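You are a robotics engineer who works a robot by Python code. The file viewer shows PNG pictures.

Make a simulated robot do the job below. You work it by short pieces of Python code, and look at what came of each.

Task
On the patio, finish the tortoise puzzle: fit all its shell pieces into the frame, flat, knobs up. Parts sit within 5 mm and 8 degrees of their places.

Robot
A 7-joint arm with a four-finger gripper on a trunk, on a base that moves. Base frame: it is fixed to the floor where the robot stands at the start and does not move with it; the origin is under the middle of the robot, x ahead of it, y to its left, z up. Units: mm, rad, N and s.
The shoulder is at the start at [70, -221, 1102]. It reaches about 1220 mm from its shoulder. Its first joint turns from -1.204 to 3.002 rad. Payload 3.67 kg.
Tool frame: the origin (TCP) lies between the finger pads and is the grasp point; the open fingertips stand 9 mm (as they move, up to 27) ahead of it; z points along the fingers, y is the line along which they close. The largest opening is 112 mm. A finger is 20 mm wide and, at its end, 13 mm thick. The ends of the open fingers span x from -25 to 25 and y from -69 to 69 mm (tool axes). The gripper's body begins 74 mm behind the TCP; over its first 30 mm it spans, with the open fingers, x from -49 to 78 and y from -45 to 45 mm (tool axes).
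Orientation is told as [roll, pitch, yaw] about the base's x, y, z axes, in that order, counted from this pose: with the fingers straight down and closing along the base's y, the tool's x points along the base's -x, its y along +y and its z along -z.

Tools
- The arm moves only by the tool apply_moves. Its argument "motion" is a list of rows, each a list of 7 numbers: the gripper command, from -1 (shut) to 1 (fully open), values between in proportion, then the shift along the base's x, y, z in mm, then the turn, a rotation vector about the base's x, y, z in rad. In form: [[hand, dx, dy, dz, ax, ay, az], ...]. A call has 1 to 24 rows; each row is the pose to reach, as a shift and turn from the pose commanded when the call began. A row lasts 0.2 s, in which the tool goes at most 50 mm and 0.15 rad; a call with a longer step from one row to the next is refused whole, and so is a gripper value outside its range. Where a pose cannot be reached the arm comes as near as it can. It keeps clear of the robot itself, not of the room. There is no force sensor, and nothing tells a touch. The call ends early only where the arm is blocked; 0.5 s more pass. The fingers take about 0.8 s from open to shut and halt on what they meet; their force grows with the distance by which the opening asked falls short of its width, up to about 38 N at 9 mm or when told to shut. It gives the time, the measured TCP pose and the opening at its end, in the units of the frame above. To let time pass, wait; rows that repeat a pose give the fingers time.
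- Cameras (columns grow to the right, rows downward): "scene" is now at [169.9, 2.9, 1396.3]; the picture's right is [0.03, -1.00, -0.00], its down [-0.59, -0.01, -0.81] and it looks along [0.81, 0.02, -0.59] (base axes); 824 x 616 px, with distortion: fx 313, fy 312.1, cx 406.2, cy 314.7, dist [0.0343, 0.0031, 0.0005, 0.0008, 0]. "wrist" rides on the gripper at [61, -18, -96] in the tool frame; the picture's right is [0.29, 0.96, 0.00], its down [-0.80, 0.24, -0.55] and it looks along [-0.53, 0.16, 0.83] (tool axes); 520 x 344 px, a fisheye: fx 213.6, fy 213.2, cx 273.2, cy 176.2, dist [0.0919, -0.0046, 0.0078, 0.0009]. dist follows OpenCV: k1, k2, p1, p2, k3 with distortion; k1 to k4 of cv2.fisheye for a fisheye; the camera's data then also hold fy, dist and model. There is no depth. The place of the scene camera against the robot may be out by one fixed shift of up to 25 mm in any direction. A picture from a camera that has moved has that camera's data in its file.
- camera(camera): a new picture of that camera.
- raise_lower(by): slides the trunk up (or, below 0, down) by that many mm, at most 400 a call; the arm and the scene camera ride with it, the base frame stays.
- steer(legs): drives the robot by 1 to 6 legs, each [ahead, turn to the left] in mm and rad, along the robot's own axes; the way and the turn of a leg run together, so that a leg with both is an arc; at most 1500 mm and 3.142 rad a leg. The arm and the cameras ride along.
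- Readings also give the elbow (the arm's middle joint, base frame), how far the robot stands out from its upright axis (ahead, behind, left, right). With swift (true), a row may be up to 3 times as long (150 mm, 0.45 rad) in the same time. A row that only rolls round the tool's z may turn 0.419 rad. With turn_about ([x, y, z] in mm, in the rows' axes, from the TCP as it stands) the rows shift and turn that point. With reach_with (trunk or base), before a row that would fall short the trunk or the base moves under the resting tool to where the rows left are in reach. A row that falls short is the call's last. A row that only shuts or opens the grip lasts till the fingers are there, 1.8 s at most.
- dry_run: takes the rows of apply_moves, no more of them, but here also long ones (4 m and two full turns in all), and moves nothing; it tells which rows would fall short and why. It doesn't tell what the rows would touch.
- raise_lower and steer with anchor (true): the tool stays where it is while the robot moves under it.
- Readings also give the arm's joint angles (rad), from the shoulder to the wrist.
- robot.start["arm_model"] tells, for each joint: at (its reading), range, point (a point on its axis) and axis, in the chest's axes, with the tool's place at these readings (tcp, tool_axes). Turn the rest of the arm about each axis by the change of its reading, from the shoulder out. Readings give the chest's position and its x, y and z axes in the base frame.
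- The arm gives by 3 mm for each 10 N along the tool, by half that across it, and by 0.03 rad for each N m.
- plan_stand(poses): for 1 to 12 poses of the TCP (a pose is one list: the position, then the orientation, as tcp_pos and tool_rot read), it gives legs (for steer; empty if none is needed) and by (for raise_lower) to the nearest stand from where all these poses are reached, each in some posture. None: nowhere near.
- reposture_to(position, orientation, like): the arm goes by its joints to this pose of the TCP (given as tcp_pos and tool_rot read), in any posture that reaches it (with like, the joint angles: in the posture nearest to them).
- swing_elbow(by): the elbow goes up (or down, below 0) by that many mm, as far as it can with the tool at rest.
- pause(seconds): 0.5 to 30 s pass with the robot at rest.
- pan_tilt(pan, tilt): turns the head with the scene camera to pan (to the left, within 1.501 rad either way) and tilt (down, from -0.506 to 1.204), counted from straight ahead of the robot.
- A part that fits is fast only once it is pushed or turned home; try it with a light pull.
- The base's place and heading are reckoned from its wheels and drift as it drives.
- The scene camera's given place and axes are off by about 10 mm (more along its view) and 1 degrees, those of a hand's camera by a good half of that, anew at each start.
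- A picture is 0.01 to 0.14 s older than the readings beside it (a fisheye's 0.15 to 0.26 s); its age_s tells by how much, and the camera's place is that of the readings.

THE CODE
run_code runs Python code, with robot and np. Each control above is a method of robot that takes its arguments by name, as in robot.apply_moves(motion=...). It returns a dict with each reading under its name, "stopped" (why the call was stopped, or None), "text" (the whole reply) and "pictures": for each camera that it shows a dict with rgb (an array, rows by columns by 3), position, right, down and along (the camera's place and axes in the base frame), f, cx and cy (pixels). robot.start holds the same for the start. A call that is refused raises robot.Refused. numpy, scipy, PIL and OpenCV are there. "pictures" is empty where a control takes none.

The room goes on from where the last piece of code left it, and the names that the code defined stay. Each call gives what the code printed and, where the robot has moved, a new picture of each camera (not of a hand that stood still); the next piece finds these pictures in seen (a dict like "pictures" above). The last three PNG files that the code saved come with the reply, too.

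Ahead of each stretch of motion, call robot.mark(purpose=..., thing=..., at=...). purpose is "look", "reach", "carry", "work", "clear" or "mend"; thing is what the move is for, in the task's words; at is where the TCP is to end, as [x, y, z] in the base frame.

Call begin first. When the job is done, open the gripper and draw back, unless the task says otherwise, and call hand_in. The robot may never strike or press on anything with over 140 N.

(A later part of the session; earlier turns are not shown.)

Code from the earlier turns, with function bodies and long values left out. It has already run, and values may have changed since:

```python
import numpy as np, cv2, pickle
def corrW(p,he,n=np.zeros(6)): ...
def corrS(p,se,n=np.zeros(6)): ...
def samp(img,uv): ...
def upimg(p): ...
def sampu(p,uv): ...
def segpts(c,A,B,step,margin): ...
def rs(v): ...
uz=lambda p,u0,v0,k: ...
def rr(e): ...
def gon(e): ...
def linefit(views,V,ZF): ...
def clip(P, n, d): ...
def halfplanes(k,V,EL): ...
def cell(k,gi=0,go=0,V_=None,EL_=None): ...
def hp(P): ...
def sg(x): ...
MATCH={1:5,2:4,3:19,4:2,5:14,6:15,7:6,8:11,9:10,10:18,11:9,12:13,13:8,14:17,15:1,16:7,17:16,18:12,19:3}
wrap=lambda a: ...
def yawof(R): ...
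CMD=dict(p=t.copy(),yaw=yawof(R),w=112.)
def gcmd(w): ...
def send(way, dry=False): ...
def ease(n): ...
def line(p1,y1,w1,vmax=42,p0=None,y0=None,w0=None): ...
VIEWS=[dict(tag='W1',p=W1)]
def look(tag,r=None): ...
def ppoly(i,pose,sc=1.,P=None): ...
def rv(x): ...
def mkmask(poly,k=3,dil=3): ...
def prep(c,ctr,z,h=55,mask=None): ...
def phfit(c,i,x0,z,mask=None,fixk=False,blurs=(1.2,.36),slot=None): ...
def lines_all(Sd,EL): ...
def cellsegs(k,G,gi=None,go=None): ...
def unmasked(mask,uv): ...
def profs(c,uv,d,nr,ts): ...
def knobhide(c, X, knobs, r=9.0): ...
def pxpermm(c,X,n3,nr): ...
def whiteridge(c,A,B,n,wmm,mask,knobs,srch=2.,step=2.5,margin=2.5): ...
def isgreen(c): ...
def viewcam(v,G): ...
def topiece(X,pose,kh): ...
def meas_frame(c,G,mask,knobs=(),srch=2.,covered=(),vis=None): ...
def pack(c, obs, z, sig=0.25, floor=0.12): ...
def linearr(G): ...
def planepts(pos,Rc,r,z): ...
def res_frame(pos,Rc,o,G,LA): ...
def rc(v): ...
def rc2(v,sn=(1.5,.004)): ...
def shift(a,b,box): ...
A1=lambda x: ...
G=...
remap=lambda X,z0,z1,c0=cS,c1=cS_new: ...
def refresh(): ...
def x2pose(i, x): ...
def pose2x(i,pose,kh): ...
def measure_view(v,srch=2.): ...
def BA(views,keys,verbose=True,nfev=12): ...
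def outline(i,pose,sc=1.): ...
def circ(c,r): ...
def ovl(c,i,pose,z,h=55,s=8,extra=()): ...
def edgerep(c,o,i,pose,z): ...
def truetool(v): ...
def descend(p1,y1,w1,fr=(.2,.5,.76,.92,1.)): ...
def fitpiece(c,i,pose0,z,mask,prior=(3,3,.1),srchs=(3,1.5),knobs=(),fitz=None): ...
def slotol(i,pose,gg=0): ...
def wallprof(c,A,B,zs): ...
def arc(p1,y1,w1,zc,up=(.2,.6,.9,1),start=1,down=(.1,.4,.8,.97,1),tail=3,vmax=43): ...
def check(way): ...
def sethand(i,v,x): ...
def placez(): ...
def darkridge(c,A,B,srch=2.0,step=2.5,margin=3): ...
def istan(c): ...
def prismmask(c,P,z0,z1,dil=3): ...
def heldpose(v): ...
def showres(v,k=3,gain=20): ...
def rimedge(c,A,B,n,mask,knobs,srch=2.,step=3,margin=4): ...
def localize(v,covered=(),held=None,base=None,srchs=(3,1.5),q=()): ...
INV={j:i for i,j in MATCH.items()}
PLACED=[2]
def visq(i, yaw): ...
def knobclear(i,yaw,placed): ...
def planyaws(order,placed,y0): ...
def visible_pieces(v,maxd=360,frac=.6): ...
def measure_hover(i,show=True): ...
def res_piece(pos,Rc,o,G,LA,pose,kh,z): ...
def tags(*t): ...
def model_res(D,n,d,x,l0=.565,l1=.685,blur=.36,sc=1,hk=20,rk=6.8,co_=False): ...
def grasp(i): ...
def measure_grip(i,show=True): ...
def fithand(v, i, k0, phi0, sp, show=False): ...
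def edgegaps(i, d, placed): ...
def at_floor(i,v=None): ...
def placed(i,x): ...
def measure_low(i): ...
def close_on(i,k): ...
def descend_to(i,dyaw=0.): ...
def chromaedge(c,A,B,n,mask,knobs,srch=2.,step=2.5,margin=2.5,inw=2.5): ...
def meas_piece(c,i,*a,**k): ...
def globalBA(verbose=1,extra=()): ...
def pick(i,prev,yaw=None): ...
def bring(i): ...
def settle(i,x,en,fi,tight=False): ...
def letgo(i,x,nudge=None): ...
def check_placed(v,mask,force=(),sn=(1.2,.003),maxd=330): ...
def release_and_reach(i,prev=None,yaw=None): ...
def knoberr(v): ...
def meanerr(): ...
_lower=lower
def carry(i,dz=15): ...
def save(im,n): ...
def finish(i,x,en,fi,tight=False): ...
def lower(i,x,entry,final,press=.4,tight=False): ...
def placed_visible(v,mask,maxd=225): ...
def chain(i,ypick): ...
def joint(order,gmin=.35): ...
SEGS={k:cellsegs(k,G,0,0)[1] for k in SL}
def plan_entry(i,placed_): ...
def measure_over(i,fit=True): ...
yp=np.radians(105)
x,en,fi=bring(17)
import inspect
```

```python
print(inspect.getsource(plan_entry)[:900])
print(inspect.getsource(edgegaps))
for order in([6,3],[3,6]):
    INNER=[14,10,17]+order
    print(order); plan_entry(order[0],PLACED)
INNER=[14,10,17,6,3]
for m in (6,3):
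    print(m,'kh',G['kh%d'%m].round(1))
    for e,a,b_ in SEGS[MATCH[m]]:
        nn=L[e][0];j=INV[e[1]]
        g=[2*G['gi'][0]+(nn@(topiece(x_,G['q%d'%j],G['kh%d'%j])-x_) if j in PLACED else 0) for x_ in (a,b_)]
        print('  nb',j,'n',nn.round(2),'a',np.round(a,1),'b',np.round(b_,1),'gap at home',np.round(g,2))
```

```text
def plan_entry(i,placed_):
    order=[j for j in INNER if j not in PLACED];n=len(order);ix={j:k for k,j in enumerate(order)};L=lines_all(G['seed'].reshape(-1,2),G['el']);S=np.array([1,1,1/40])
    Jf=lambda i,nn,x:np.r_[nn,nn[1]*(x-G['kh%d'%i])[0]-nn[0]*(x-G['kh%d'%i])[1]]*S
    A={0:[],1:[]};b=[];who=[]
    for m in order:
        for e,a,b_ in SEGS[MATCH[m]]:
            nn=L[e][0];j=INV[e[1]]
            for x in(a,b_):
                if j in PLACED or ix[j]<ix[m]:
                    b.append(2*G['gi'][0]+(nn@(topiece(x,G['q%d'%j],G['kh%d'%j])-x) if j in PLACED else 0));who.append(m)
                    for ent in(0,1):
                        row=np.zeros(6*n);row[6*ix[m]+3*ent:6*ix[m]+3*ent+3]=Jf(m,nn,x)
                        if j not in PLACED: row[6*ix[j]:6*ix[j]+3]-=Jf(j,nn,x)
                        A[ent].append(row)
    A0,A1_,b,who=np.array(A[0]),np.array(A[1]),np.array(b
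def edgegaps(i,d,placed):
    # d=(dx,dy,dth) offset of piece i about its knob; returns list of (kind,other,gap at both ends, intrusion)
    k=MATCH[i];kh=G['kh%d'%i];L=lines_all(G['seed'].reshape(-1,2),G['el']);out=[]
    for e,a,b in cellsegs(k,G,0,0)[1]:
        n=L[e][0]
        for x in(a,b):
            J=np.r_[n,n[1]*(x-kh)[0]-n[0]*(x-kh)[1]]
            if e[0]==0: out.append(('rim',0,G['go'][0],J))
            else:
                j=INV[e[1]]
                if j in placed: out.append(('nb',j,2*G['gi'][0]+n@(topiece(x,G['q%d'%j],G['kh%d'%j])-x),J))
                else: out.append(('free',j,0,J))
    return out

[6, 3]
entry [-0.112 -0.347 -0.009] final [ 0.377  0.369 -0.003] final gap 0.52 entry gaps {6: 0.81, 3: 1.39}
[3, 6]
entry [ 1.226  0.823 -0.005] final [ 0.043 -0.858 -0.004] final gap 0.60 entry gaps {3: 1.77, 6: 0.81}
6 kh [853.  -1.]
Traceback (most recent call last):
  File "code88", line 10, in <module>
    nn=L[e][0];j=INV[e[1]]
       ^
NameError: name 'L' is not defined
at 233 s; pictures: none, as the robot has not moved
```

```python
LL=lines_all(G['seed'].reshape(-1,2),G['el'])
for m in (6,3):
    print(m,'kh',G['kh%d'%m].round(1))
    for e,a,b_ in SEGS[MATCH[m]]:
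        nn=LL[e][0];j=INV[e[1]]
        g=[2*G['gi'][0]+(nn@(topiece(x_,G['q%d'%j],G['kh%d'%j])-x_) if j in PLACED else 0) for x_ in (a,b_)]
        print('  nb',j,'n',nn.round(2),'a',np.round(a,1),'b',np.round(b_,1),'gap at home',np.round(g,2))
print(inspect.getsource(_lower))
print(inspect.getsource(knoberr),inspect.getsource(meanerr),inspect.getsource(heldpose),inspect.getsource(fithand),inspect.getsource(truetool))
```

```text
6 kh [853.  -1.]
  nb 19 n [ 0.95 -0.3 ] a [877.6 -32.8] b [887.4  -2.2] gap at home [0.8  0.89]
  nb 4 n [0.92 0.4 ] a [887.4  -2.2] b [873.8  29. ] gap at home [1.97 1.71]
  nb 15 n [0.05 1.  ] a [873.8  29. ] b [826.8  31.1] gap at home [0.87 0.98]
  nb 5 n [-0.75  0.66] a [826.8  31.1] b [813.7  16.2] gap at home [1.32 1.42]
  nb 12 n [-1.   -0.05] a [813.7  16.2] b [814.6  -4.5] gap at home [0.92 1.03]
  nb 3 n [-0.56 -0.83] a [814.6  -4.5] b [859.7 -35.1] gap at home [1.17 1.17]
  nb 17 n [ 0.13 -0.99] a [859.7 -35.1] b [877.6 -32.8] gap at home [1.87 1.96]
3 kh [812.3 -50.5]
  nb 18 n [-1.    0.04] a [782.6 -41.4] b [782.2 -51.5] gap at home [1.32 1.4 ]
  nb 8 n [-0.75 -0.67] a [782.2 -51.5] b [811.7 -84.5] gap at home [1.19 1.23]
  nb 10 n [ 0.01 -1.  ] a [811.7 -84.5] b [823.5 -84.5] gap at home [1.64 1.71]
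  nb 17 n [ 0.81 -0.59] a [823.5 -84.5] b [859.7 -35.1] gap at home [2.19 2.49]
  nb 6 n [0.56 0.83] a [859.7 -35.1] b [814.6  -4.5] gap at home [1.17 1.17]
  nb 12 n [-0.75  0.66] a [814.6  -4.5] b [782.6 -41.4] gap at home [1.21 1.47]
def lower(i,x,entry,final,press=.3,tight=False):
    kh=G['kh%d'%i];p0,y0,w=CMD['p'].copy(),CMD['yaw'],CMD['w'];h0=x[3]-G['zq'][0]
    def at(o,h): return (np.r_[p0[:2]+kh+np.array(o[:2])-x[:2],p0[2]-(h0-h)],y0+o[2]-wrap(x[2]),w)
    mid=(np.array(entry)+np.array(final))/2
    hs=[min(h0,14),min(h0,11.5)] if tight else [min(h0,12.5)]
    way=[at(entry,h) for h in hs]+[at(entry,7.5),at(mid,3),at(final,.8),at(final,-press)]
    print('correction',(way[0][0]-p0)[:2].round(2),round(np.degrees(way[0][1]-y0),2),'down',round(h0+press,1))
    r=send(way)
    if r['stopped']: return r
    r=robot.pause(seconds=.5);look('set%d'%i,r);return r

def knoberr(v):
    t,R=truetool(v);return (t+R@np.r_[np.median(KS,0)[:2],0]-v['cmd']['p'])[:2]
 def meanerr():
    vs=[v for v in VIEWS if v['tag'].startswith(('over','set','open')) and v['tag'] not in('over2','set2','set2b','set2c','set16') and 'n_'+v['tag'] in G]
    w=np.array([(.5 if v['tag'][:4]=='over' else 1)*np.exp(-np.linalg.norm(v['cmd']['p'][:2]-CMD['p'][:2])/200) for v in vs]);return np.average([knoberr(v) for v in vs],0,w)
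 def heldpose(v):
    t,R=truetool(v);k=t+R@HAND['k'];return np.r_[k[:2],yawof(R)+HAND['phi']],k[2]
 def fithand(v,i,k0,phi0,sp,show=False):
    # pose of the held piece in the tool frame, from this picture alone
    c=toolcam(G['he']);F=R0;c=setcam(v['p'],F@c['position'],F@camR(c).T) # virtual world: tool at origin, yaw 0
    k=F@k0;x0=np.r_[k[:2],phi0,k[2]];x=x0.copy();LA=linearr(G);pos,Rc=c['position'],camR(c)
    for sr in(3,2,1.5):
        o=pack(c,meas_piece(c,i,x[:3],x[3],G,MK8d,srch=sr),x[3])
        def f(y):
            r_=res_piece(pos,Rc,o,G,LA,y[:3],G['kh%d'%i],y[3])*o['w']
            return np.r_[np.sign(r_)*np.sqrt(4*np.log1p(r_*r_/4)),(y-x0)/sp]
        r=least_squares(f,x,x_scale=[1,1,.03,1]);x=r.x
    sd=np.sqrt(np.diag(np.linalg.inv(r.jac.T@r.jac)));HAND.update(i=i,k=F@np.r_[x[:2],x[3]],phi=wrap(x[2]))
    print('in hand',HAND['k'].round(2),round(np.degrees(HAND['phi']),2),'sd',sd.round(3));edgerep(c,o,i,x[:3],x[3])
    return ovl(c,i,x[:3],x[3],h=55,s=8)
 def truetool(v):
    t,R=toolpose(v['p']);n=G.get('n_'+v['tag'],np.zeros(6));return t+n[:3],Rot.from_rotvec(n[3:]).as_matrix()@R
at 233 s; pictures: none, as the robot has not moved
```

```python
yp=np.radians(-45); assert chain(6,yp)
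pick(6,17,yp)
x,en,fi=bring(6)
```

```text
rows 16 yaw -45.0
hover6 tcp(cam) [1121.81  291.5   832.88] err [ 0.79  0.53 -1.12] rpy [ 0.      0.0036 -0.7896] yawerr -0.0042 ([1121.5, 292.0, 834.0], 52.1, [1.775, -0.058, 1.065, 1.049, -1.11, -1.248, 1.854], [279.2, 12.4, 1105.3])
P 6 pose [1123.307  291.78     5.22 ] kh [850.21   0.56] photometric kh [-0.43 -1.19] rms 0.16 n 95 e 8.5 view dz 0.78 [6]
descent [  0.2    0.43 -73.14] z 760.7
low6 tcp(cam) [1121.29  292.59  760.65] err [ 0.07  1.19 -0.03] rpy [-0.0013  0.0021 -0.7808] yawerr 0.0046 ([1122.6, 293.4, 760.4], 30.0, [1.689, -0.077, 1.035, 1.011, -1.152, -1.19, 1.841], [279.2, 11.9, 1104.4])
knob in tool [-1.51 -0.7  30.73] n 54 rms 0.15 kh [850.38   0.51] [6] tool vs cmd [ 0.77  1.22 -1.09]
grip6 tcp(cam) [1120.51  288.69  760.75] err [ 0.09 -1.37  0.07] rpy [-0.0032  0.0032 -0.7797] yawerr 0.0057 ([1122.4, 290.8, 759.5], 8.7, [1.693, -0.073, 1.033, 1.019, -1.152, -1.187, 1.845], [279.2, 12.0, 1104.4])
in hand [-0.45  0.95 30.72] -14.79 sd [0.087 0.085 0.004 0.179]
6 [('e', (15, 1), 2, 0.2), ('e', (15, 3), 1, 0.16), ('e', (15, 16), 5, -0.07), ('e', (15, 13), 9, -0.07), ('e', (15, 19), 18, 0.02), ('e', (15, 14), 7, 0.07), ('w', (15, 19), 1, 0.04)]
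turned in the grip 1.32°
entry [-0.099 -0.324 -0.009] final [ 0.381  0.376 -0.003] final gap 0.52 entry gaps {6: 0.81, 3: 1.39}
rows 15 yaw 14.2
over6 tcp(cam) [850.14  -0.26 783.77] err [ 0.82  0.28 -1.09] rpy [0.0023 0.0013 0.2486] yawerr 0.0013 ([850.2, -1.5, 783.1], 8.7, [1.95, 0.557, 0.918, 2.173, -1.536, -1.03, 1.339], [278.9, 11.4, 1103.0])
placed: P2(90) [0.31 0.44] -0.0° [0.17] P19(23) [-0.24  0.13] -0.1° [0.08] P1(47) [0.02 0.59] -0.2° [0.08] P7(74) [ 0.81 -0.27] 0.6° [0.21] P15(51) [ 0.05 -0.35] -0.1° [0.10] P5(157) [-0.07  0.38] -0.1° [0.14] P11(25) [ 0.15 -0.42] 0.0° [0.21] P12(192) [-0.1   0.32] -0.3° [0.28] P18(32) [0.08 0.65] -0.5° [0.35] P8(42) [-0.45  0.59] 0.1° [0.15] P14(103) [ 0.74 -0.08] -0.5° [0.19] P10(104) [ 0.39 -0.3 ] -0.2° [0.24] P17(128) [ 1.11 -0.57] -0.4° [0.05]
frame pts 6 true-cmd [ 0.84 -1.01 -1.74] tilt [0.002 0.001] yaw 0.0012
in hand [-0.53  0.93 30.71] -14.02 sd [0.095 0.09  0.004 0.244]
6 [('e', (15, 1), 2, 0.34), ('e', (15, 3), 1, 0.44), ('e', (15, 16), 5, -0.22), ('e', (15, 13), 9, -0.06), ('e', (15, 19), 17, 0.03), ('e', (15, 14), 7, -0.06), ('w', (15, 19), 1, 0.03)]
held off home [ 0.03 -0.97] 0.22° above floor 14.58
entry [-0.23  -0.432 -0.007] final [ 0.445  0.321 -0.002] final gap 0.47 entry gaps {6: 0.96, 3: 1.3}
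at 243 s; pictures: scene, wrist, a.png
```

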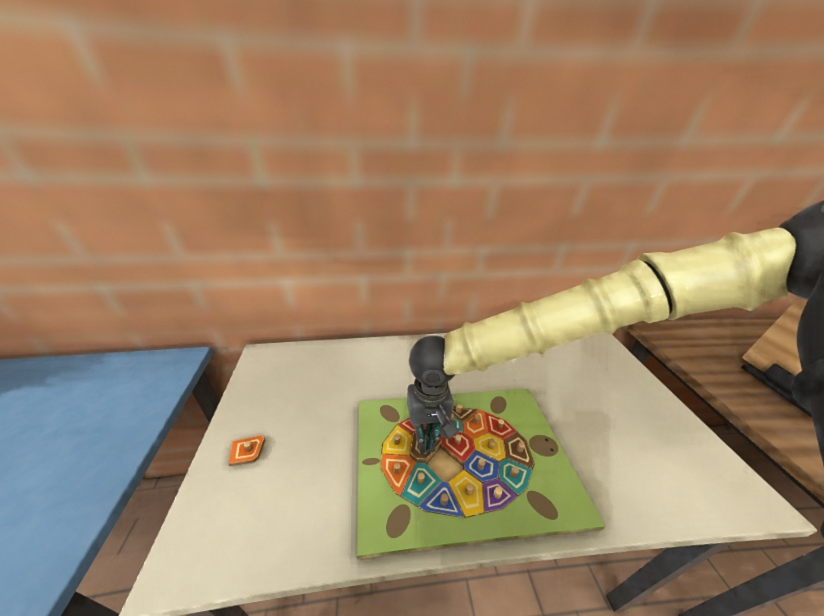

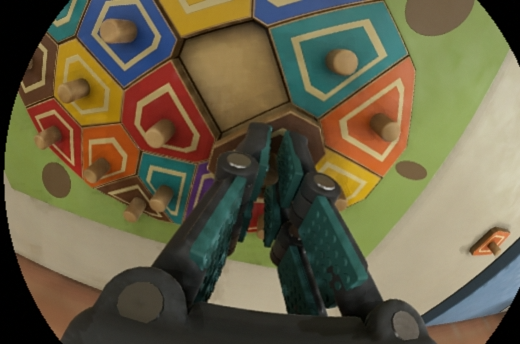

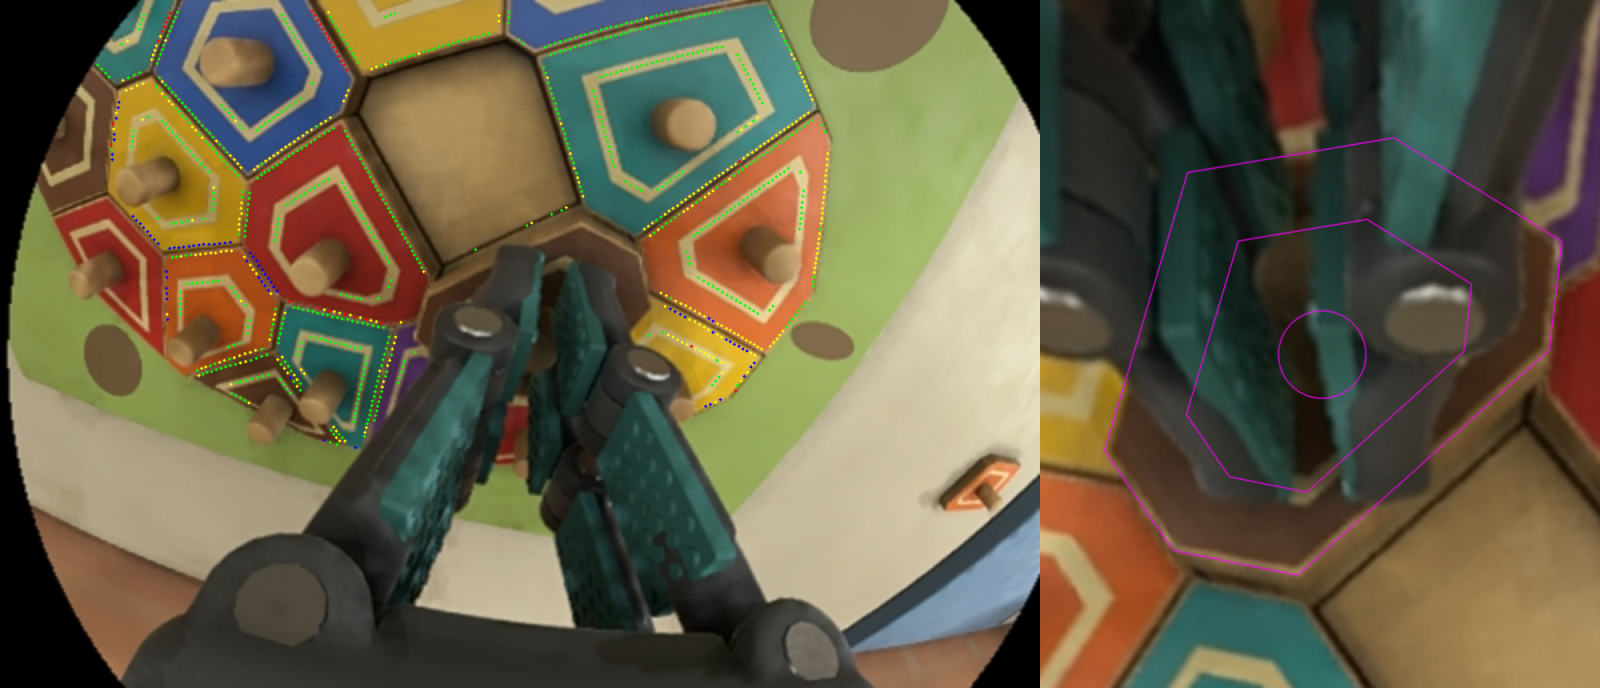

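```python
def goto(i,x,o,hs):
    kh=G['kh%d'%i];p0,y0,w=CMD['p'].copy(),CMD['yaw'],CMD['w'];h0=x[3]-G['zq'][0]
    way=[(np.r_[p0[:2]+kh+np.array(oo[:2])-x[:2],p0[2]-(h0-h)],y0+oo[2]-wrap(x[2]),w) for oo,h in zip(o,hs)]
    print('correction',(way[0][0]-p0).round(2),round(np.degrees(way[0][1]-y0),2))
    r=send(way)
    if r['stopped']: raise RuntimeError('stopped')
    r=robot.pause(seconds=.5);look('in%d_%d'%(i,len(VIEWS)),r)
    x=measure_over(i);d=np.r_[x[:2]-G['kh%d'%i],x[2]]
    print('gaps',[(e[1],round(float(e[2]-e[3]@d),2)) for e in edgegaps(i,None,PLACED) if e[0]!='free'])
    return x
print('dev',(knoberr(VIEWS[-1])-meanerr()).round(2))
x=goto(6,x,[en,en,en,en],[13,11,8.5,6])
```

```text
dev [ 0.05 -0.67]
correction [-0.25  0.54 -1.58] -0.6
in6_107 tcp(cam) [849.55   0.56 775.57] err [ 0.48  0.56 -0.7 ] rpy [0.0024 0.0045 0.239 ] yawerr 0.0021 ([849.6, 0.3, 775.3], 8.7, [1.941, 0.55, 0.911, 2.169, -1.548, -1.021, 1.356], [278.9, 11.4, 1103.0])
placed: P2(88) [0.31 0.41] -0.1° [0.03] P19(23) [-0.22  0.08] -0.1° [0.05] P1(45) [-0.01  0.58] -0.2° [0.03] P7(74) [ 0.85 -0.31] 0.6° [0.06] P15(51) [ 0.03 -0.23] -0.1° [0.12] P5(165) [-0.1   0.32] -0.0° [0.07] P11(17) [ 0.17 -0.3 ] 0.0° [0.12] P12(194) [-0.11  0.3 ] -0.3° [0.03] P18(25) [0.1  0.68] -0.5° [0.03] P8(41) [-0.44  0.63] 0.2° [0.04] P14(105) [ 0.76 -0.14] -0.5° [0.07] P10(107) [ 0.4  -0.29] -0.2° [0.02] P17(133) [ 1.07 -0.56] -0.5° [0.04]
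frame pts 0 true-cmd [ 0.51 -0.18 -1.22] tilt [0.0016 0.0017] yaw 0.0027
in hand [-0.58  1.02 30.87] -14.04 sd [0.095 0.089 0.004 0.24 ]
6 [('e', (15, 1), 2, 0.31), ('e', (15, 3), 1, -0.2), ('e', (15, 16), 5, -0.25), ('e', (15, 13), 9, -0.08), ('e', (15, 19), 17, 0.05), ('e', (15, 14), 7, -0.08), ('w', (15, 19), 1, 0.1)]
held off home [-0.55  0.48] -0.32° above floor 6.35
gaps [(19, 1.68), (19, 1.58), (4, 2.38), (4, 1.93), (15, 0.56), (15, 0.42), (5, 0.78), (5, 0.67), (12, 0.79), (12, 0.78), (17, 2.34), (17, 2.4)]
at 244 s; pictures: scene, wrist, a.png
```

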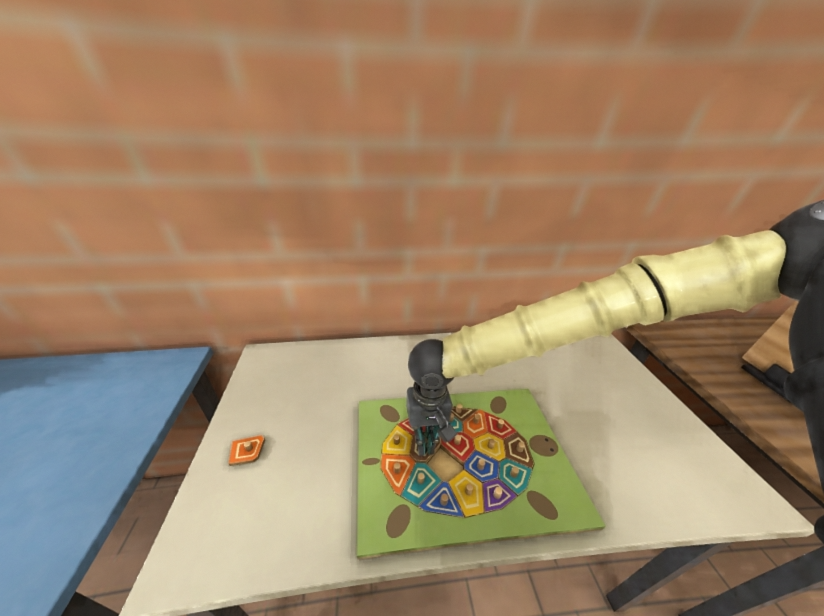

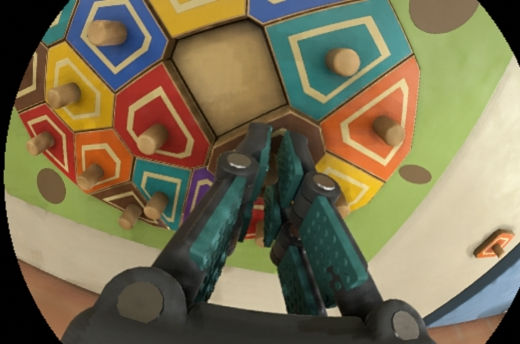

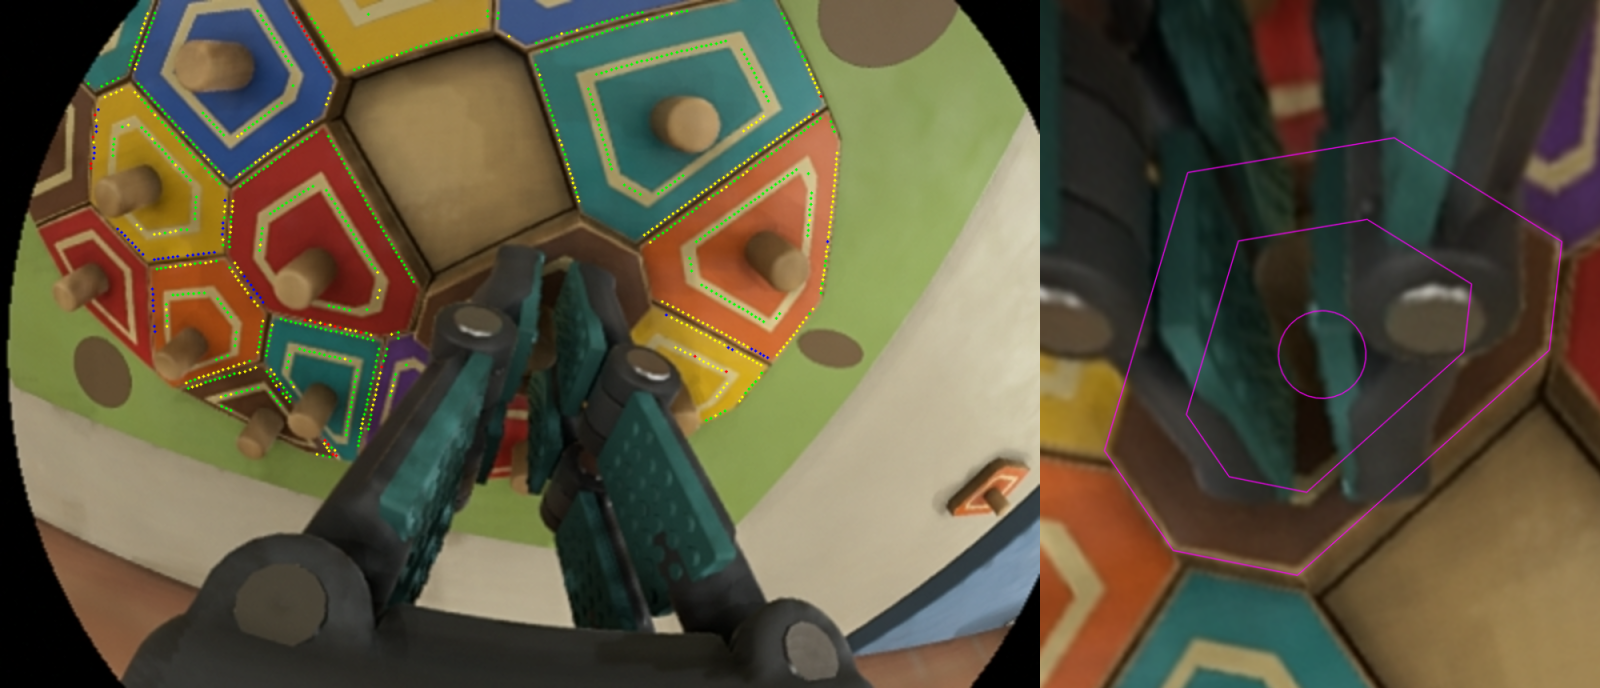

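```python
en,fi=plan_entry(6,PLACED)
x=goto(6,x,[fi,fi,fi],[3,.8,-.4])
assert x[3]-G['zq'][0]<1.6
x=at_floor(6)
letgo(6,x);save(cv2.resize(showres(VIEWS[-1]),(1040,688),interpolation=cv2.INTER_AREA),'a.png')
print(PLACED)
```

```text
entry [-0.207 -0.374 -0.007] final [ 0.5    0.417 -0.003] final gap 0.50 entry gaps {6: 0.99, 3: 1.34}
correction [ 1.05 -0.06 -3.35] 0.16
in6_108 tcp(cam) [850.21   0.67 770.24] err [0.1  0.73 0.72] rpy [ 0.0012 -0.0003  0.2392] yawerr -0.0004 ([849.5, -0.3, 770.4], 8.7, [1.934, 0.545, 0.902, 2.166, -1.559, -1.012, 1.36], [278.7, 11.4, 1103.0])
placed: P2(89) [0.34 0.4 ] -0.1° [0.03] P19(22) [-0.22  0.  ] -0.1° [0.07] P1(46) [0.01 0.59] -0.2° [0.03] P7(76) [ 0.88 -0.35] 0.6° [0.05] P15(54) [ 0.03 -0.14] -0.1° [0.09] P5(168) [-0.12  0.3 ] -0.0° [0.03] P11(14) [ 0.18 -0.25] 0.0° [0.05] P12(198) [-0.14  0.29] -0.3° [0.03] P18(19) [0.12 0.68] -0.5° [0.02] P8(40) [-0.43  0.67] 0.2° [0.03] P14(109) [ 0.71 -0.16] -0.5° [0.05] P10(107) [ 0.39 -0.27] -0.2° [0.02] P17(139) [ 1.05 -0.57] -0.5° [0.02]
frame pts 0 true-cmd [ 0.01 -0.26 -0.64] tilt [ 0.001 -0.001] yaw 0.0004
in hand [-0.7   1.02 31.02] -13.97 sd [0.095 0.09  0.004 0.239]
6 [('e', (15, 1), 2, 0.2), ('e', (15, 3), 1, -0.14), ('e', (15, 16), 5, -0.21), ('e', (15, 13), 9, -0.06), ('e', (15, 19), 17, 0.06), ('e', (15, 14), 7, -0.06)]
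held off home [0.2  0.36] -0.22° above floor 0.02
gaps [(19, 0.94), (19, 0.87), (4, 1.71), (4, 1.31), (15, 0.71), (15, 0.61), (5, 1.4), (5, 1.32), (12, 1.52), (12, 1.56), (17, 2.14), (17, 2.25)]
in hand [-0.71  1.02 31.05] -13.98 sd [0.075 0.083 0.004 0.02 ]
6 [('e', (15, 1), 2, 0.25), ('e', (15, 3), 1, -0.13), ('e', (15, 16), 5, -0.21), ('e', (15, 13), 9, -0.05), ('e', (15, 19), 17, 0.06), ('e', (15, 14), 7, -0.06)]
at floor: off home [0.21 0.37] -0.23°
open6 tcp(cam) [849.24  -0.75 768.1 ] err [-0.87 -0.69 -1.43] rpy [0.0007 0.0003 0.2401] yawerr 0.0004 ([849.3, 0.1, 769.2], 23.6, [1.934, 0.545, 0.901, 2.166, -1.562, -1.011, 1.36], [278.8, 11.4, 1102.9])
placed: P1(41) [0.04 0.59] -0.2° [0.03] P2(59) [0.35 0.4 ] -0.2° [0.01] P4(42) [ 0.75 -0.32] 0.4° [0.07] P5(176) [-0.15  0.27] 0.0° [0.04] P6(44) [0.16 0.26] -0.4° [0.12] P7(73) [ 0.9  -0.35] 0.6° [0.02] P8(40) [-0.43  0.67] 0.2° [0.00] P10(108) [ 0.38 -0.27] -0.2° [0.01] P11(12) [ 0.18 -0.22] 0.1° [0.03] P12(208) [-0.15  0.29] -0.3° [0.01] P14(111) [ 0.7  -0.16] -0.4° [0.01] P15(45) [ 0.07 -0.11] -0.1° [0.06] P17(135) [ 1.05 -0.57] -0.6° [0.01] P18(20) [0.11 0.67] -0.5° [0.01]
true-cmd [ 0.17 -0.64 -2.04]
[2, 19, 1, 7, 16, 4, 15, 13, 5, 11, 12, 9, 18, 8, 14, 10, 17, 6]
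at 246 s; pictures: scene, wrist, a.png
```

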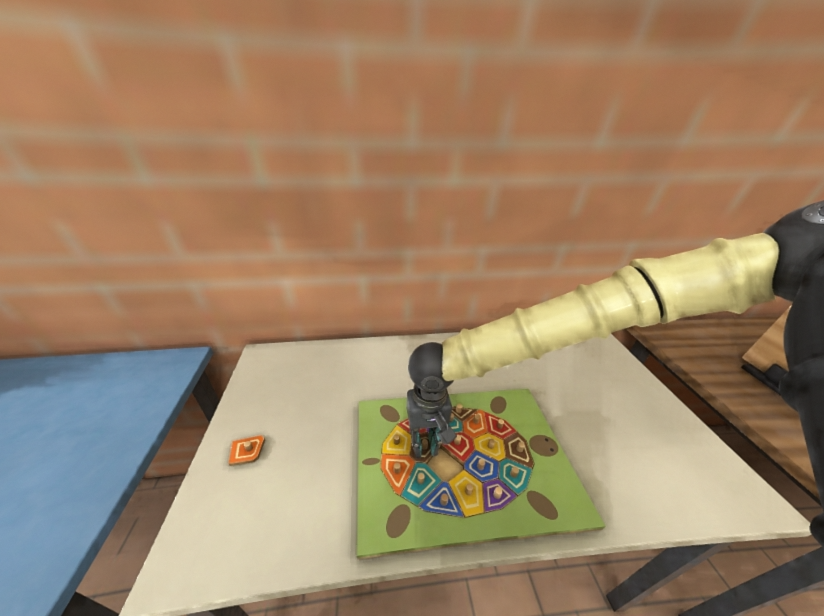

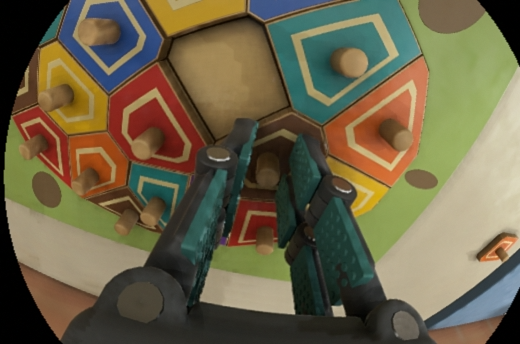

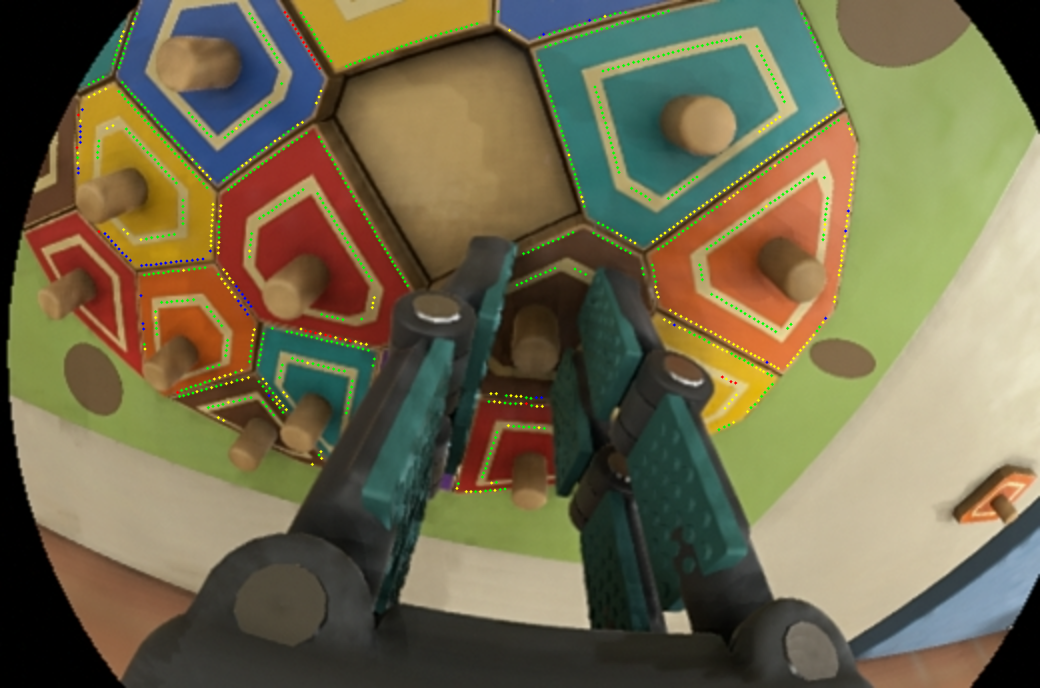

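```python
yp=np.radians(20); assert chain(3,yp)
pick(3,6,yp)
x,en,fi=bring(3)
```

```text
rows 15 yaw 20.0
hover3 tcp(cam) [808.75 384.54 831.3 ] err [ 0.9   1.15 -2.7 ] rpy [0.0048 0.0031 0.3465] yawerr -0.0025 ([807.9, 384.3, 830.7], 51.7, [1.869, -0.129, 1.194, 1.644, -1.276, -1.148, 1.395], [279.9, 11.9, 1102.3])
P 3 pose [806.984 384.787   0.994] kh [812.66 -50.11] photometric kh [-0.65  0.07] rms 0.12 n 112 e 11.4 view dz 0.04 [3]
descent [ -2.38  -1.03 -70.83] z 761.8
low3 tcp(cam) [805.3  382.38 760.91] err [-0.18  0.02 -0.93] rpy [0.0042 0.0012 0.3451] yawerr -0.0040 ([806.4, 381.2, 759.8], 29.7, [1.799, -0.159, 1.115, 1.628, -1.34, -1.075, 1.417], [280.2, 11.7, 1102.1])
knob in tool [-0.44  1.66 31.3 ] n 47 rms 0.07 kh [812.69 -50.16] [3] tool vs cmd [ 0.83 -0.56  0.66]
grip3 tcp(cam) [804.97 383.9  759.89] err [ 0.4   0.98 -1.95] rpy [0.0055 0.0035 0.3446] yawerr -0.0045 ([803.8, 383.1, 759.7], 8.9, [1.799, -0.162, 1.115, 1.627, -1.339, -1.075, 1.419], [280.2, 11.8, 1102.1])
in hand [-0.73  0.9  31.3 ] 37.72 sd [0.098 0.15  0.005 0.194]
3 [('e', (19, 12), 1, 0.05), ('e', (19, 13), 21, 0.01), ('e', (19, 15), 9, -0.02), ('w', (19, 13), 3, -0.04)]
turned in the grip 0.57°
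entry [ 0.534  0.021 -0.004] final [ 0.534  0.021 -0.004] final gap 1.12 entry gaps {3: 1.12}
rows 16 yaw -38.1
over3 tcp(cam) [812.55 -52.84 784.16] err [ 0.75 -1.75 -1.27] rpy [ 0.0022 -0.002  -0.6659] yawerr -0.0013 ([813.4, -52.6, 784.7], 8.4, [2.063, 0.607, 0.771, 2.297, -1.58, -0.941, 2.281], [280.7, 12.6, 1102.8])
placed: P19(29) [-0.24  0.07] -0.1° [0.08] P4(82) [ 0.81 -0.37] 0.5° [0.07] P15(114) [0.06 0.07] 0.0° [0.18] P5(168) [-0.06  0.3 ] 0.0° [0.10] P11(78) [ 0.15 -0.46] 0.0° [0.24] P12(185) [0.01 0.2 ] -0.3° [0.18] P9(101) [-0.42  0.43] -0.4° [0.18] P18(180) [-0.21  0.68] -0.5° [0.32] P8(131) [-0.26  0.54] 0.0° [0.21] P14(9) [ 0.68 -0.09] -0.5° [0.07] P10(61) [ 0.26 -0.32] -0.3° [0.13] P6(71) [0.32 0.3 ] -0.3° [0.16]
frame pts 0 true-cmd [ 0.46 -1.17 -1.77] tilt [ 0.0038 -0.0025] yaw 0.0015
in hand [-0.63  0.77 31.29] 38.08 sd [0.115 0.16  0.005 0.271]
3 [('e', (19, 12), 1, -0.03), ('e', (19, 13), 23, 0.02), ('e', (19, 15), 9, -0.02), ('w', (19, 13), 3, -0.11)]
held off home [ 0.68 -1.82] 0.08° above floor 14.54
entry [ 0.549  0.057 -0.005] final [ 0.549  0.057 -0.005] final gap 1.17 entry gaps {3: 1.23}
at 256 s; pictures: scene, wrist, a.png
```

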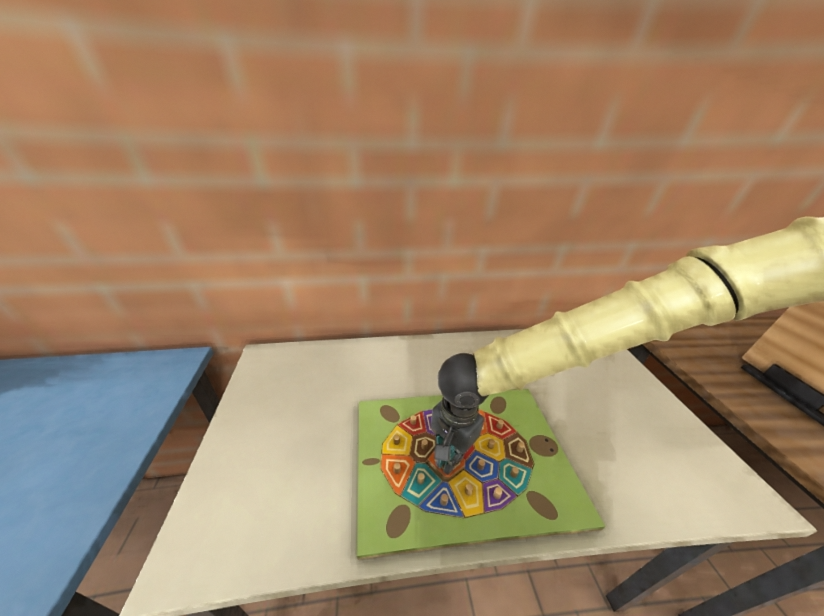

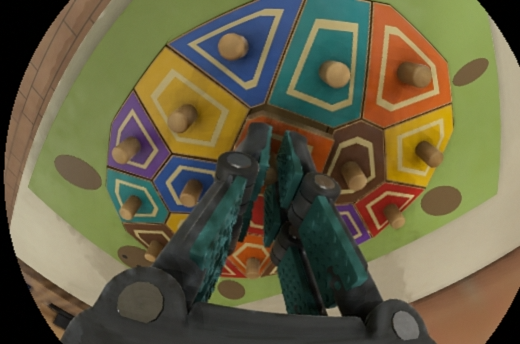

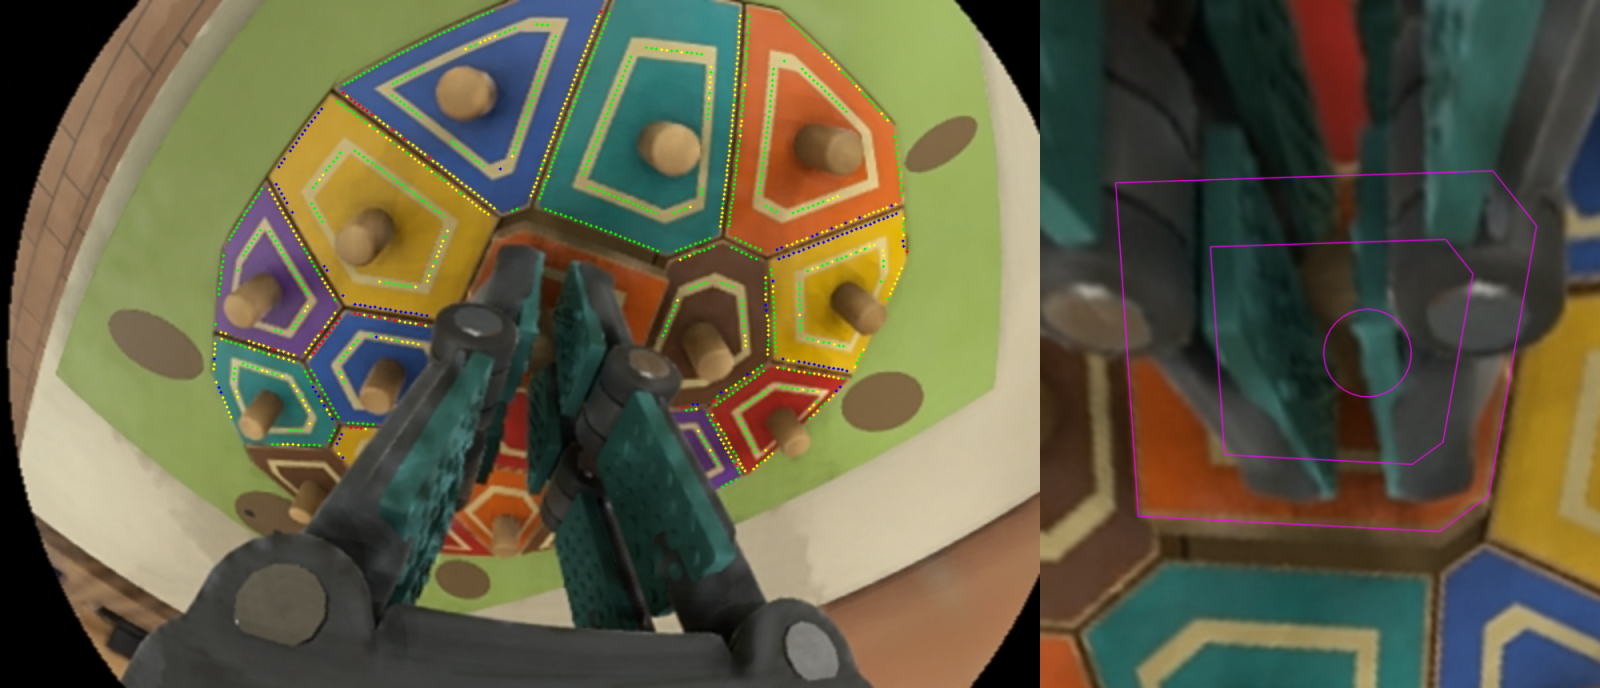

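```python
dev=knoberr(VIEWS[-1])-meanerr();print('dev',dev.round(2))
x_=x.copy();x_[:2]-=.45*dev
x=goto(3,x_,[en,en,en,en],[13,11,8.5,6])
```

```text
dev [ 0.15 -1.89]
correction [-0.06  1.03 -1.54] -0.34
in3_114 tcp(cam) [812.45 -51.86 775.89] err [ 0.71 -1.81 -1.  ] rpy [ 0.0029 -0.0007 -0.672 ] yawerr -0.0014 ([812.2, -50.2, 775.1], 8.4, [2.051, 0.597, 0.766, 2.292, -1.593, -0.93, 2.302], [280.7, 12.5, 1102.8])
placed: P19(26) [-0.24  0.09] -0.1° [0.01] P4(85) [ 0.87 -0.37] 0.5° [0.06] P15(117) [0.07 0.14] 0.1° [0.07] P5(176) [-0.06  0.29] 0.1° [0.01] P11(80) [ 0.12 -0.55] -0.0° [0.10] P12(166) [-0.    0.17] -0.3° [0.03] P9(100) [-0.42  0.45] -0.4° [0.02] P18(186) [-0.24  0.65] -0.5° [0.05] P8(136) [-0.25  0.52] -0.0° [0.02] P14(8) [ 0.68 -0.04] -0.5° [0.05] P10(62) [ 0.23 -0.33] -0.3° [0.03] P6(60) [0.33 0.31] -0.3° [0.02]
frame pts 0 true-cmd [ 0.44 -0.06 -1.18] tilt [ 0.0042 -0.0022] yaw -0.0009
in hand [-0.69  0.79 31.26] 38.06 sd [0.115 0.16  0.005 0.271]
3 [('e', (19, 12), 1, -0.07), ('e', (19, 13), 23, 0.01), ('e', (19, 15), 9, -0.01), ('w', (19, 13), 3, -0.07)]
held off home [0.66 0.3 ] -0.42° above floor 6.61
gaps [(18, 2.11), (18, 2.12), (8, 1.84), (8, 1.53), (10, 1.77), (10, 1.74), (17, 1.77), (17, 1.95), (6, 1.09), (6, 0.96), (12, 1.75), (12, 1.64)]
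at 257 s; pictures: scene, wrist, a.png
```

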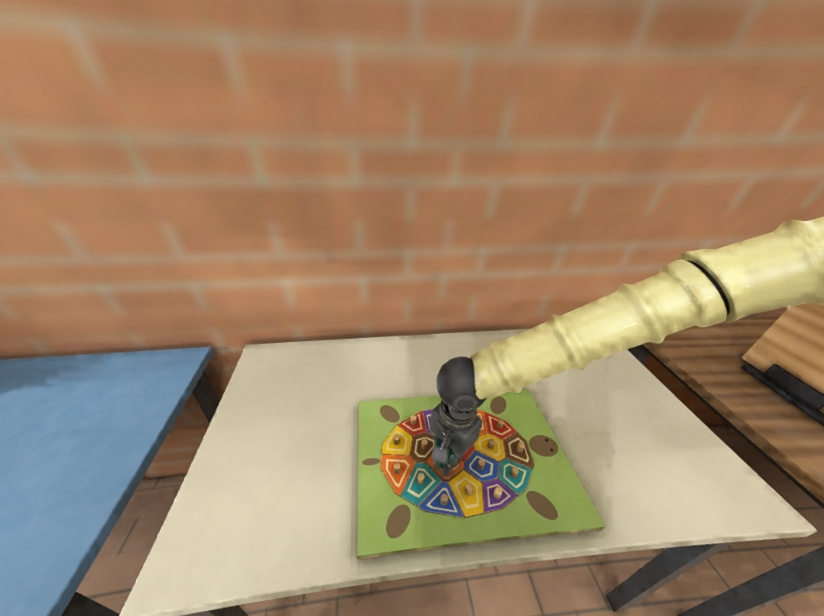

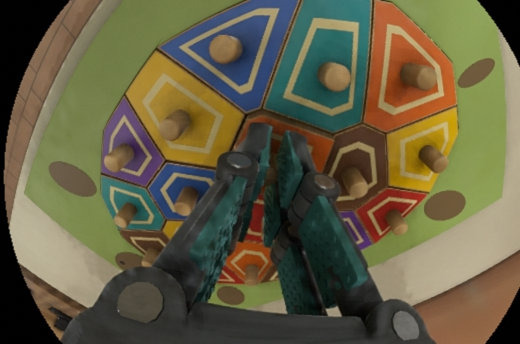

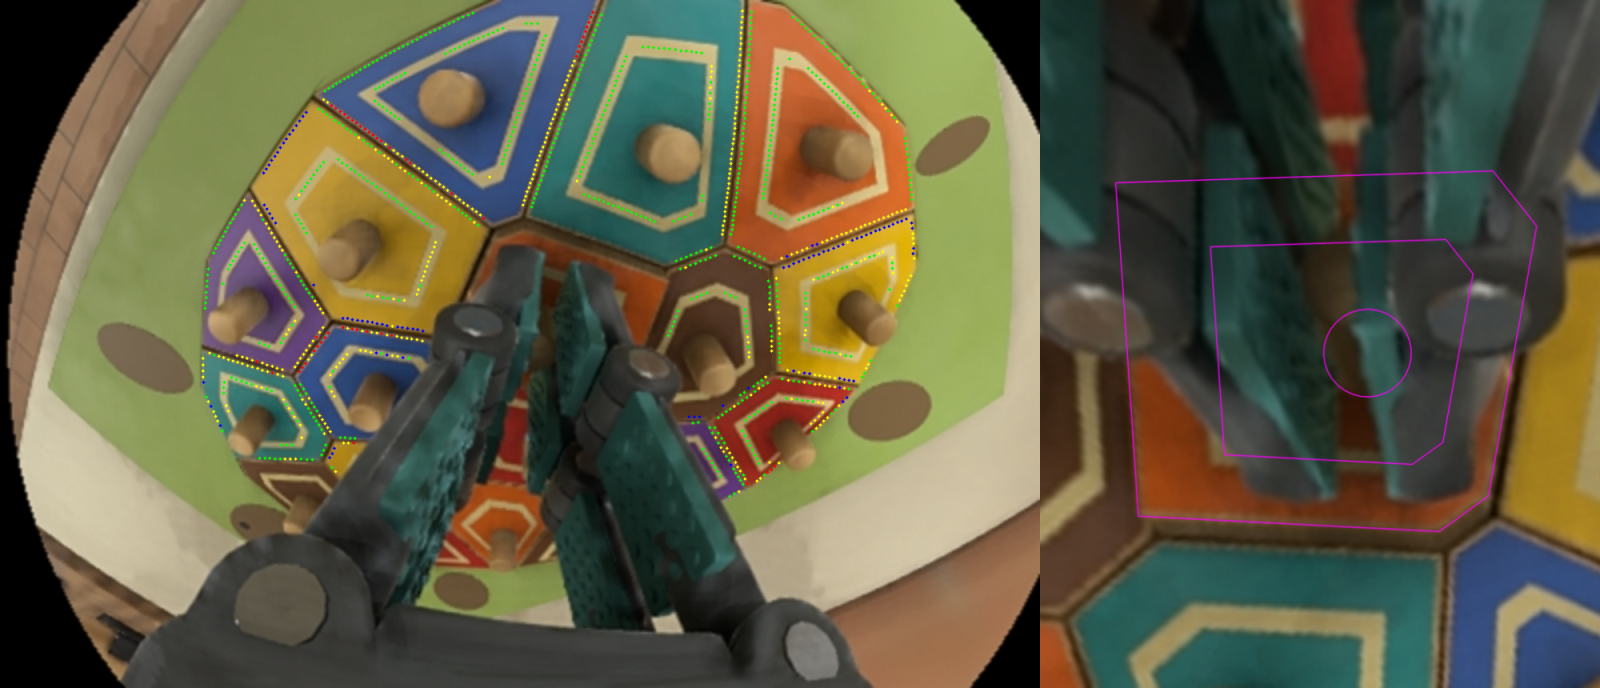

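```python
en,fi=plan_entry(3,PLACED)
fi=np.array([.4,0,-.004])
x=goto(3,x,[fi,fi,fi],[3,.8,-.4])
assert x[3]-G['zq'][0]<1.6
x=at_floor(3)
letgo(3,x);save(cv2.resize(showres(VIEWS[-1]),(1040,688),interpolation=cv2.INTER_AREA),'a.png')
print(PLACED,len(PLACED),CMD)
```

```text
entry [ 0.551  0.06  -0.005] final [ 0.551  0.06  -0.005] final gap 1.20 entry gaps {3: 1.26}
correction [-0.26 -0.3  -3.61] 0.19
in3_115 tcp(cam) [812.06 -51.9  771.16] err [ 0.57 -1.55  1.28] rpy [ 0.0028  0.0015 -0.673 ] yawerr -0.0057 ([812.2, -50.5, 771.0], 8.4, [2.04, 0.595, 0.759, 2.288, -1.606, -0.922, 2.304], [280.6, 12.6, 1102.8])
placed: P19(25) [-0.24  0.08] -0.1° [0.00] P4(85) [ 0.91 -0.35] 0.5° [0.04] P15(118) [0.08 0.17] 0.2° [0.03] P5(180) [-0.05  0.3 ] 0.1° [0.01] P11(81) [ 0.11 -0.6 ] -0.1° [0.05] P12(172) [0.   0.17] -0.3° [0.00] P9(103) [-0.45  0.44] -0.5° [0.03] P18(190) [-0.26  0.65] -0.5° [0.02] P8(149) [-0.26  0.55] -0.1° [0.03] P14(7) [ 0.68 -0.02] -0.5° [0.03] P10(62) [ 0.22 -0.39] -0.3° [0.06] P6(67) [0.35 0.33] -0.2° [0.02]
frame pts 0 true-cmd [ 0.33 -0.68 -0.61] tilt [0.0045 0.0004] yaw -0.0036
in hand [-0.78  0.71 31.31] 38.0 sd [0.115 0.16  0.005 0.271]
3 [('e', (19, 12), 1, -0.12), ('e', (19, 13), 22, -0.01), ('e', (19, 15), 9, 0.0), ('w', (19, 13), 3, 0.04)]
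held off home [ 0.25 -0.69] -0.44° above floor 0.13
gaps [(18, 1.76), (18, 1.77), (8, 0.85), (8, 0.56), (10, 0.84), (10, 0.81), (17, 1.53), (17, 1.67), (6, 2.23), (6, 1.96), (12, 2.1), (12, 1.98)]
in hand [-0.83  0.75 31.44] 37.99 sd [0.071 0.129 0.005 0.02 ]
3 [('e', (19, 12), 1, -0.09), ('e', (19, 13), 22, -0.01), ('e', (19, 15), 9, 0.01), ('w', (19, 13), 3, 0.02)]
at floor: off home [ 0.31 -0.68] -0.45°
open3 tcp(cam) [810.78 -50.52 770.57] err [-0.7  -0.16  0.69] rpy [ 0.0024  0.0029 -0.6623] yawerr 0.0050 ([812.4, -50.7, 768.0], 23.5, [2.04, 0.593, 0.757, 2.288, -1.606, -0.92, 2.297], [280.7, 12.7, 1102.8])
placed: P3(40) [ 0.44 -0.59] -0.4° [0.16] P4(83) [ 0.9  -0.33] 0.5° [0.02] P5(180) [-0.06  0.28] 0.1° [0.02] P6(68) [0.35 0.38] -0.1° [0.05] P8(133) [-0.23  0.56] -0.1° [0.03] P9(103) [-0.45  0.45] -0.5° [0.01] P10(45) [ 0.2  -0.38] -0.3° [0.02] P11(81) [ 0.11 -0.62] -0.1° [0.02] P12(201) [0.   0.18] -0.3° [0.01] P14(12) [ 0.63 -0.07] -0.5° [0.08] P15(116) [0.04 0.2 ] 0.2° [0.05] P17(34) [ 1.13 -0.68] -0.5° [0.14] P18(191) [-0.25  0.65] -0.5° [0.01]
true-cmd [ 0.52 -1.06 -2.11]
[2, 19, 1, 7, 16, 4, 15, 13, 5, 11, 12, 9, 18, 8, 14, 10, 17, 6, 3] 19 {'p': array([811.48080823, -50.35333972, 769.87628808]), 'yaw': np.float64(-0.6673352747979452), 'w': 24}
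at 259 s; pictures: scene, wrist, a.png
```

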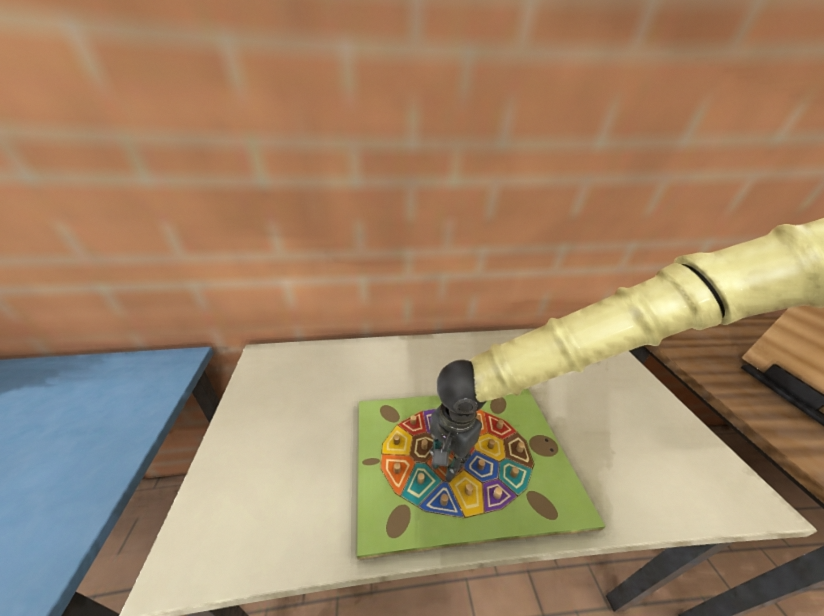

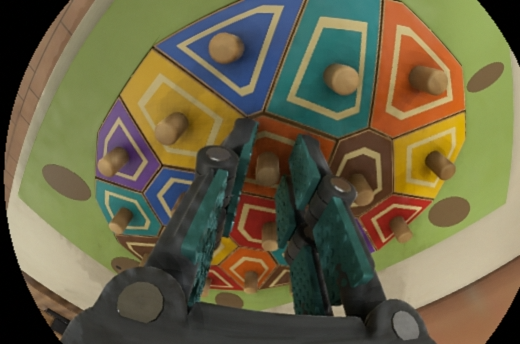

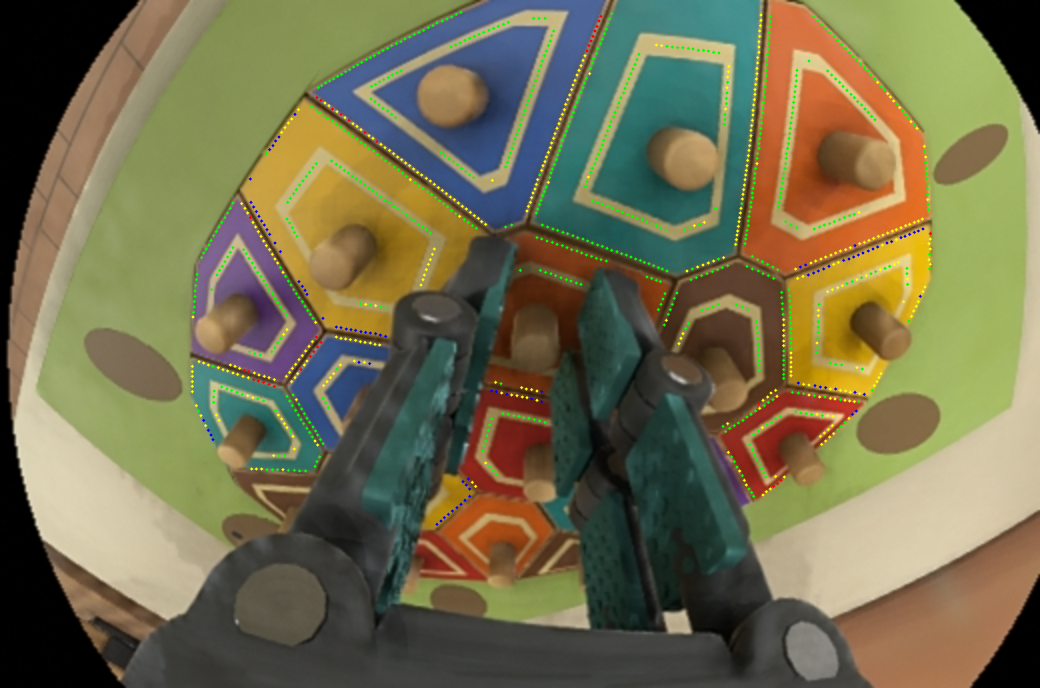

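```python
p0,y0=CMD['p'].copy(),CMD['yaw']
dz=[8,28,60,100,140,175,200,212,215]
ws=[24,24,45,75,112,112,112,112,112]
way=[(p0+[0,0,d],y0,w) for d,w in zip(dz,ws)]
assert check(way)
robot.mark(purpose='clear',thing='tortoise puzzle',at=[float(v) for v in way[-1][0]])
r=send(way);print(r['stopped'],r['tcp_pos'],[ (k,r[k]) for k in r if 'open' in k])
pw=robot.camera(camera='wrist')
```

```text
None [812.3, -50.7, 984.0] []
at 261 s; pictures: scene, wrist
```

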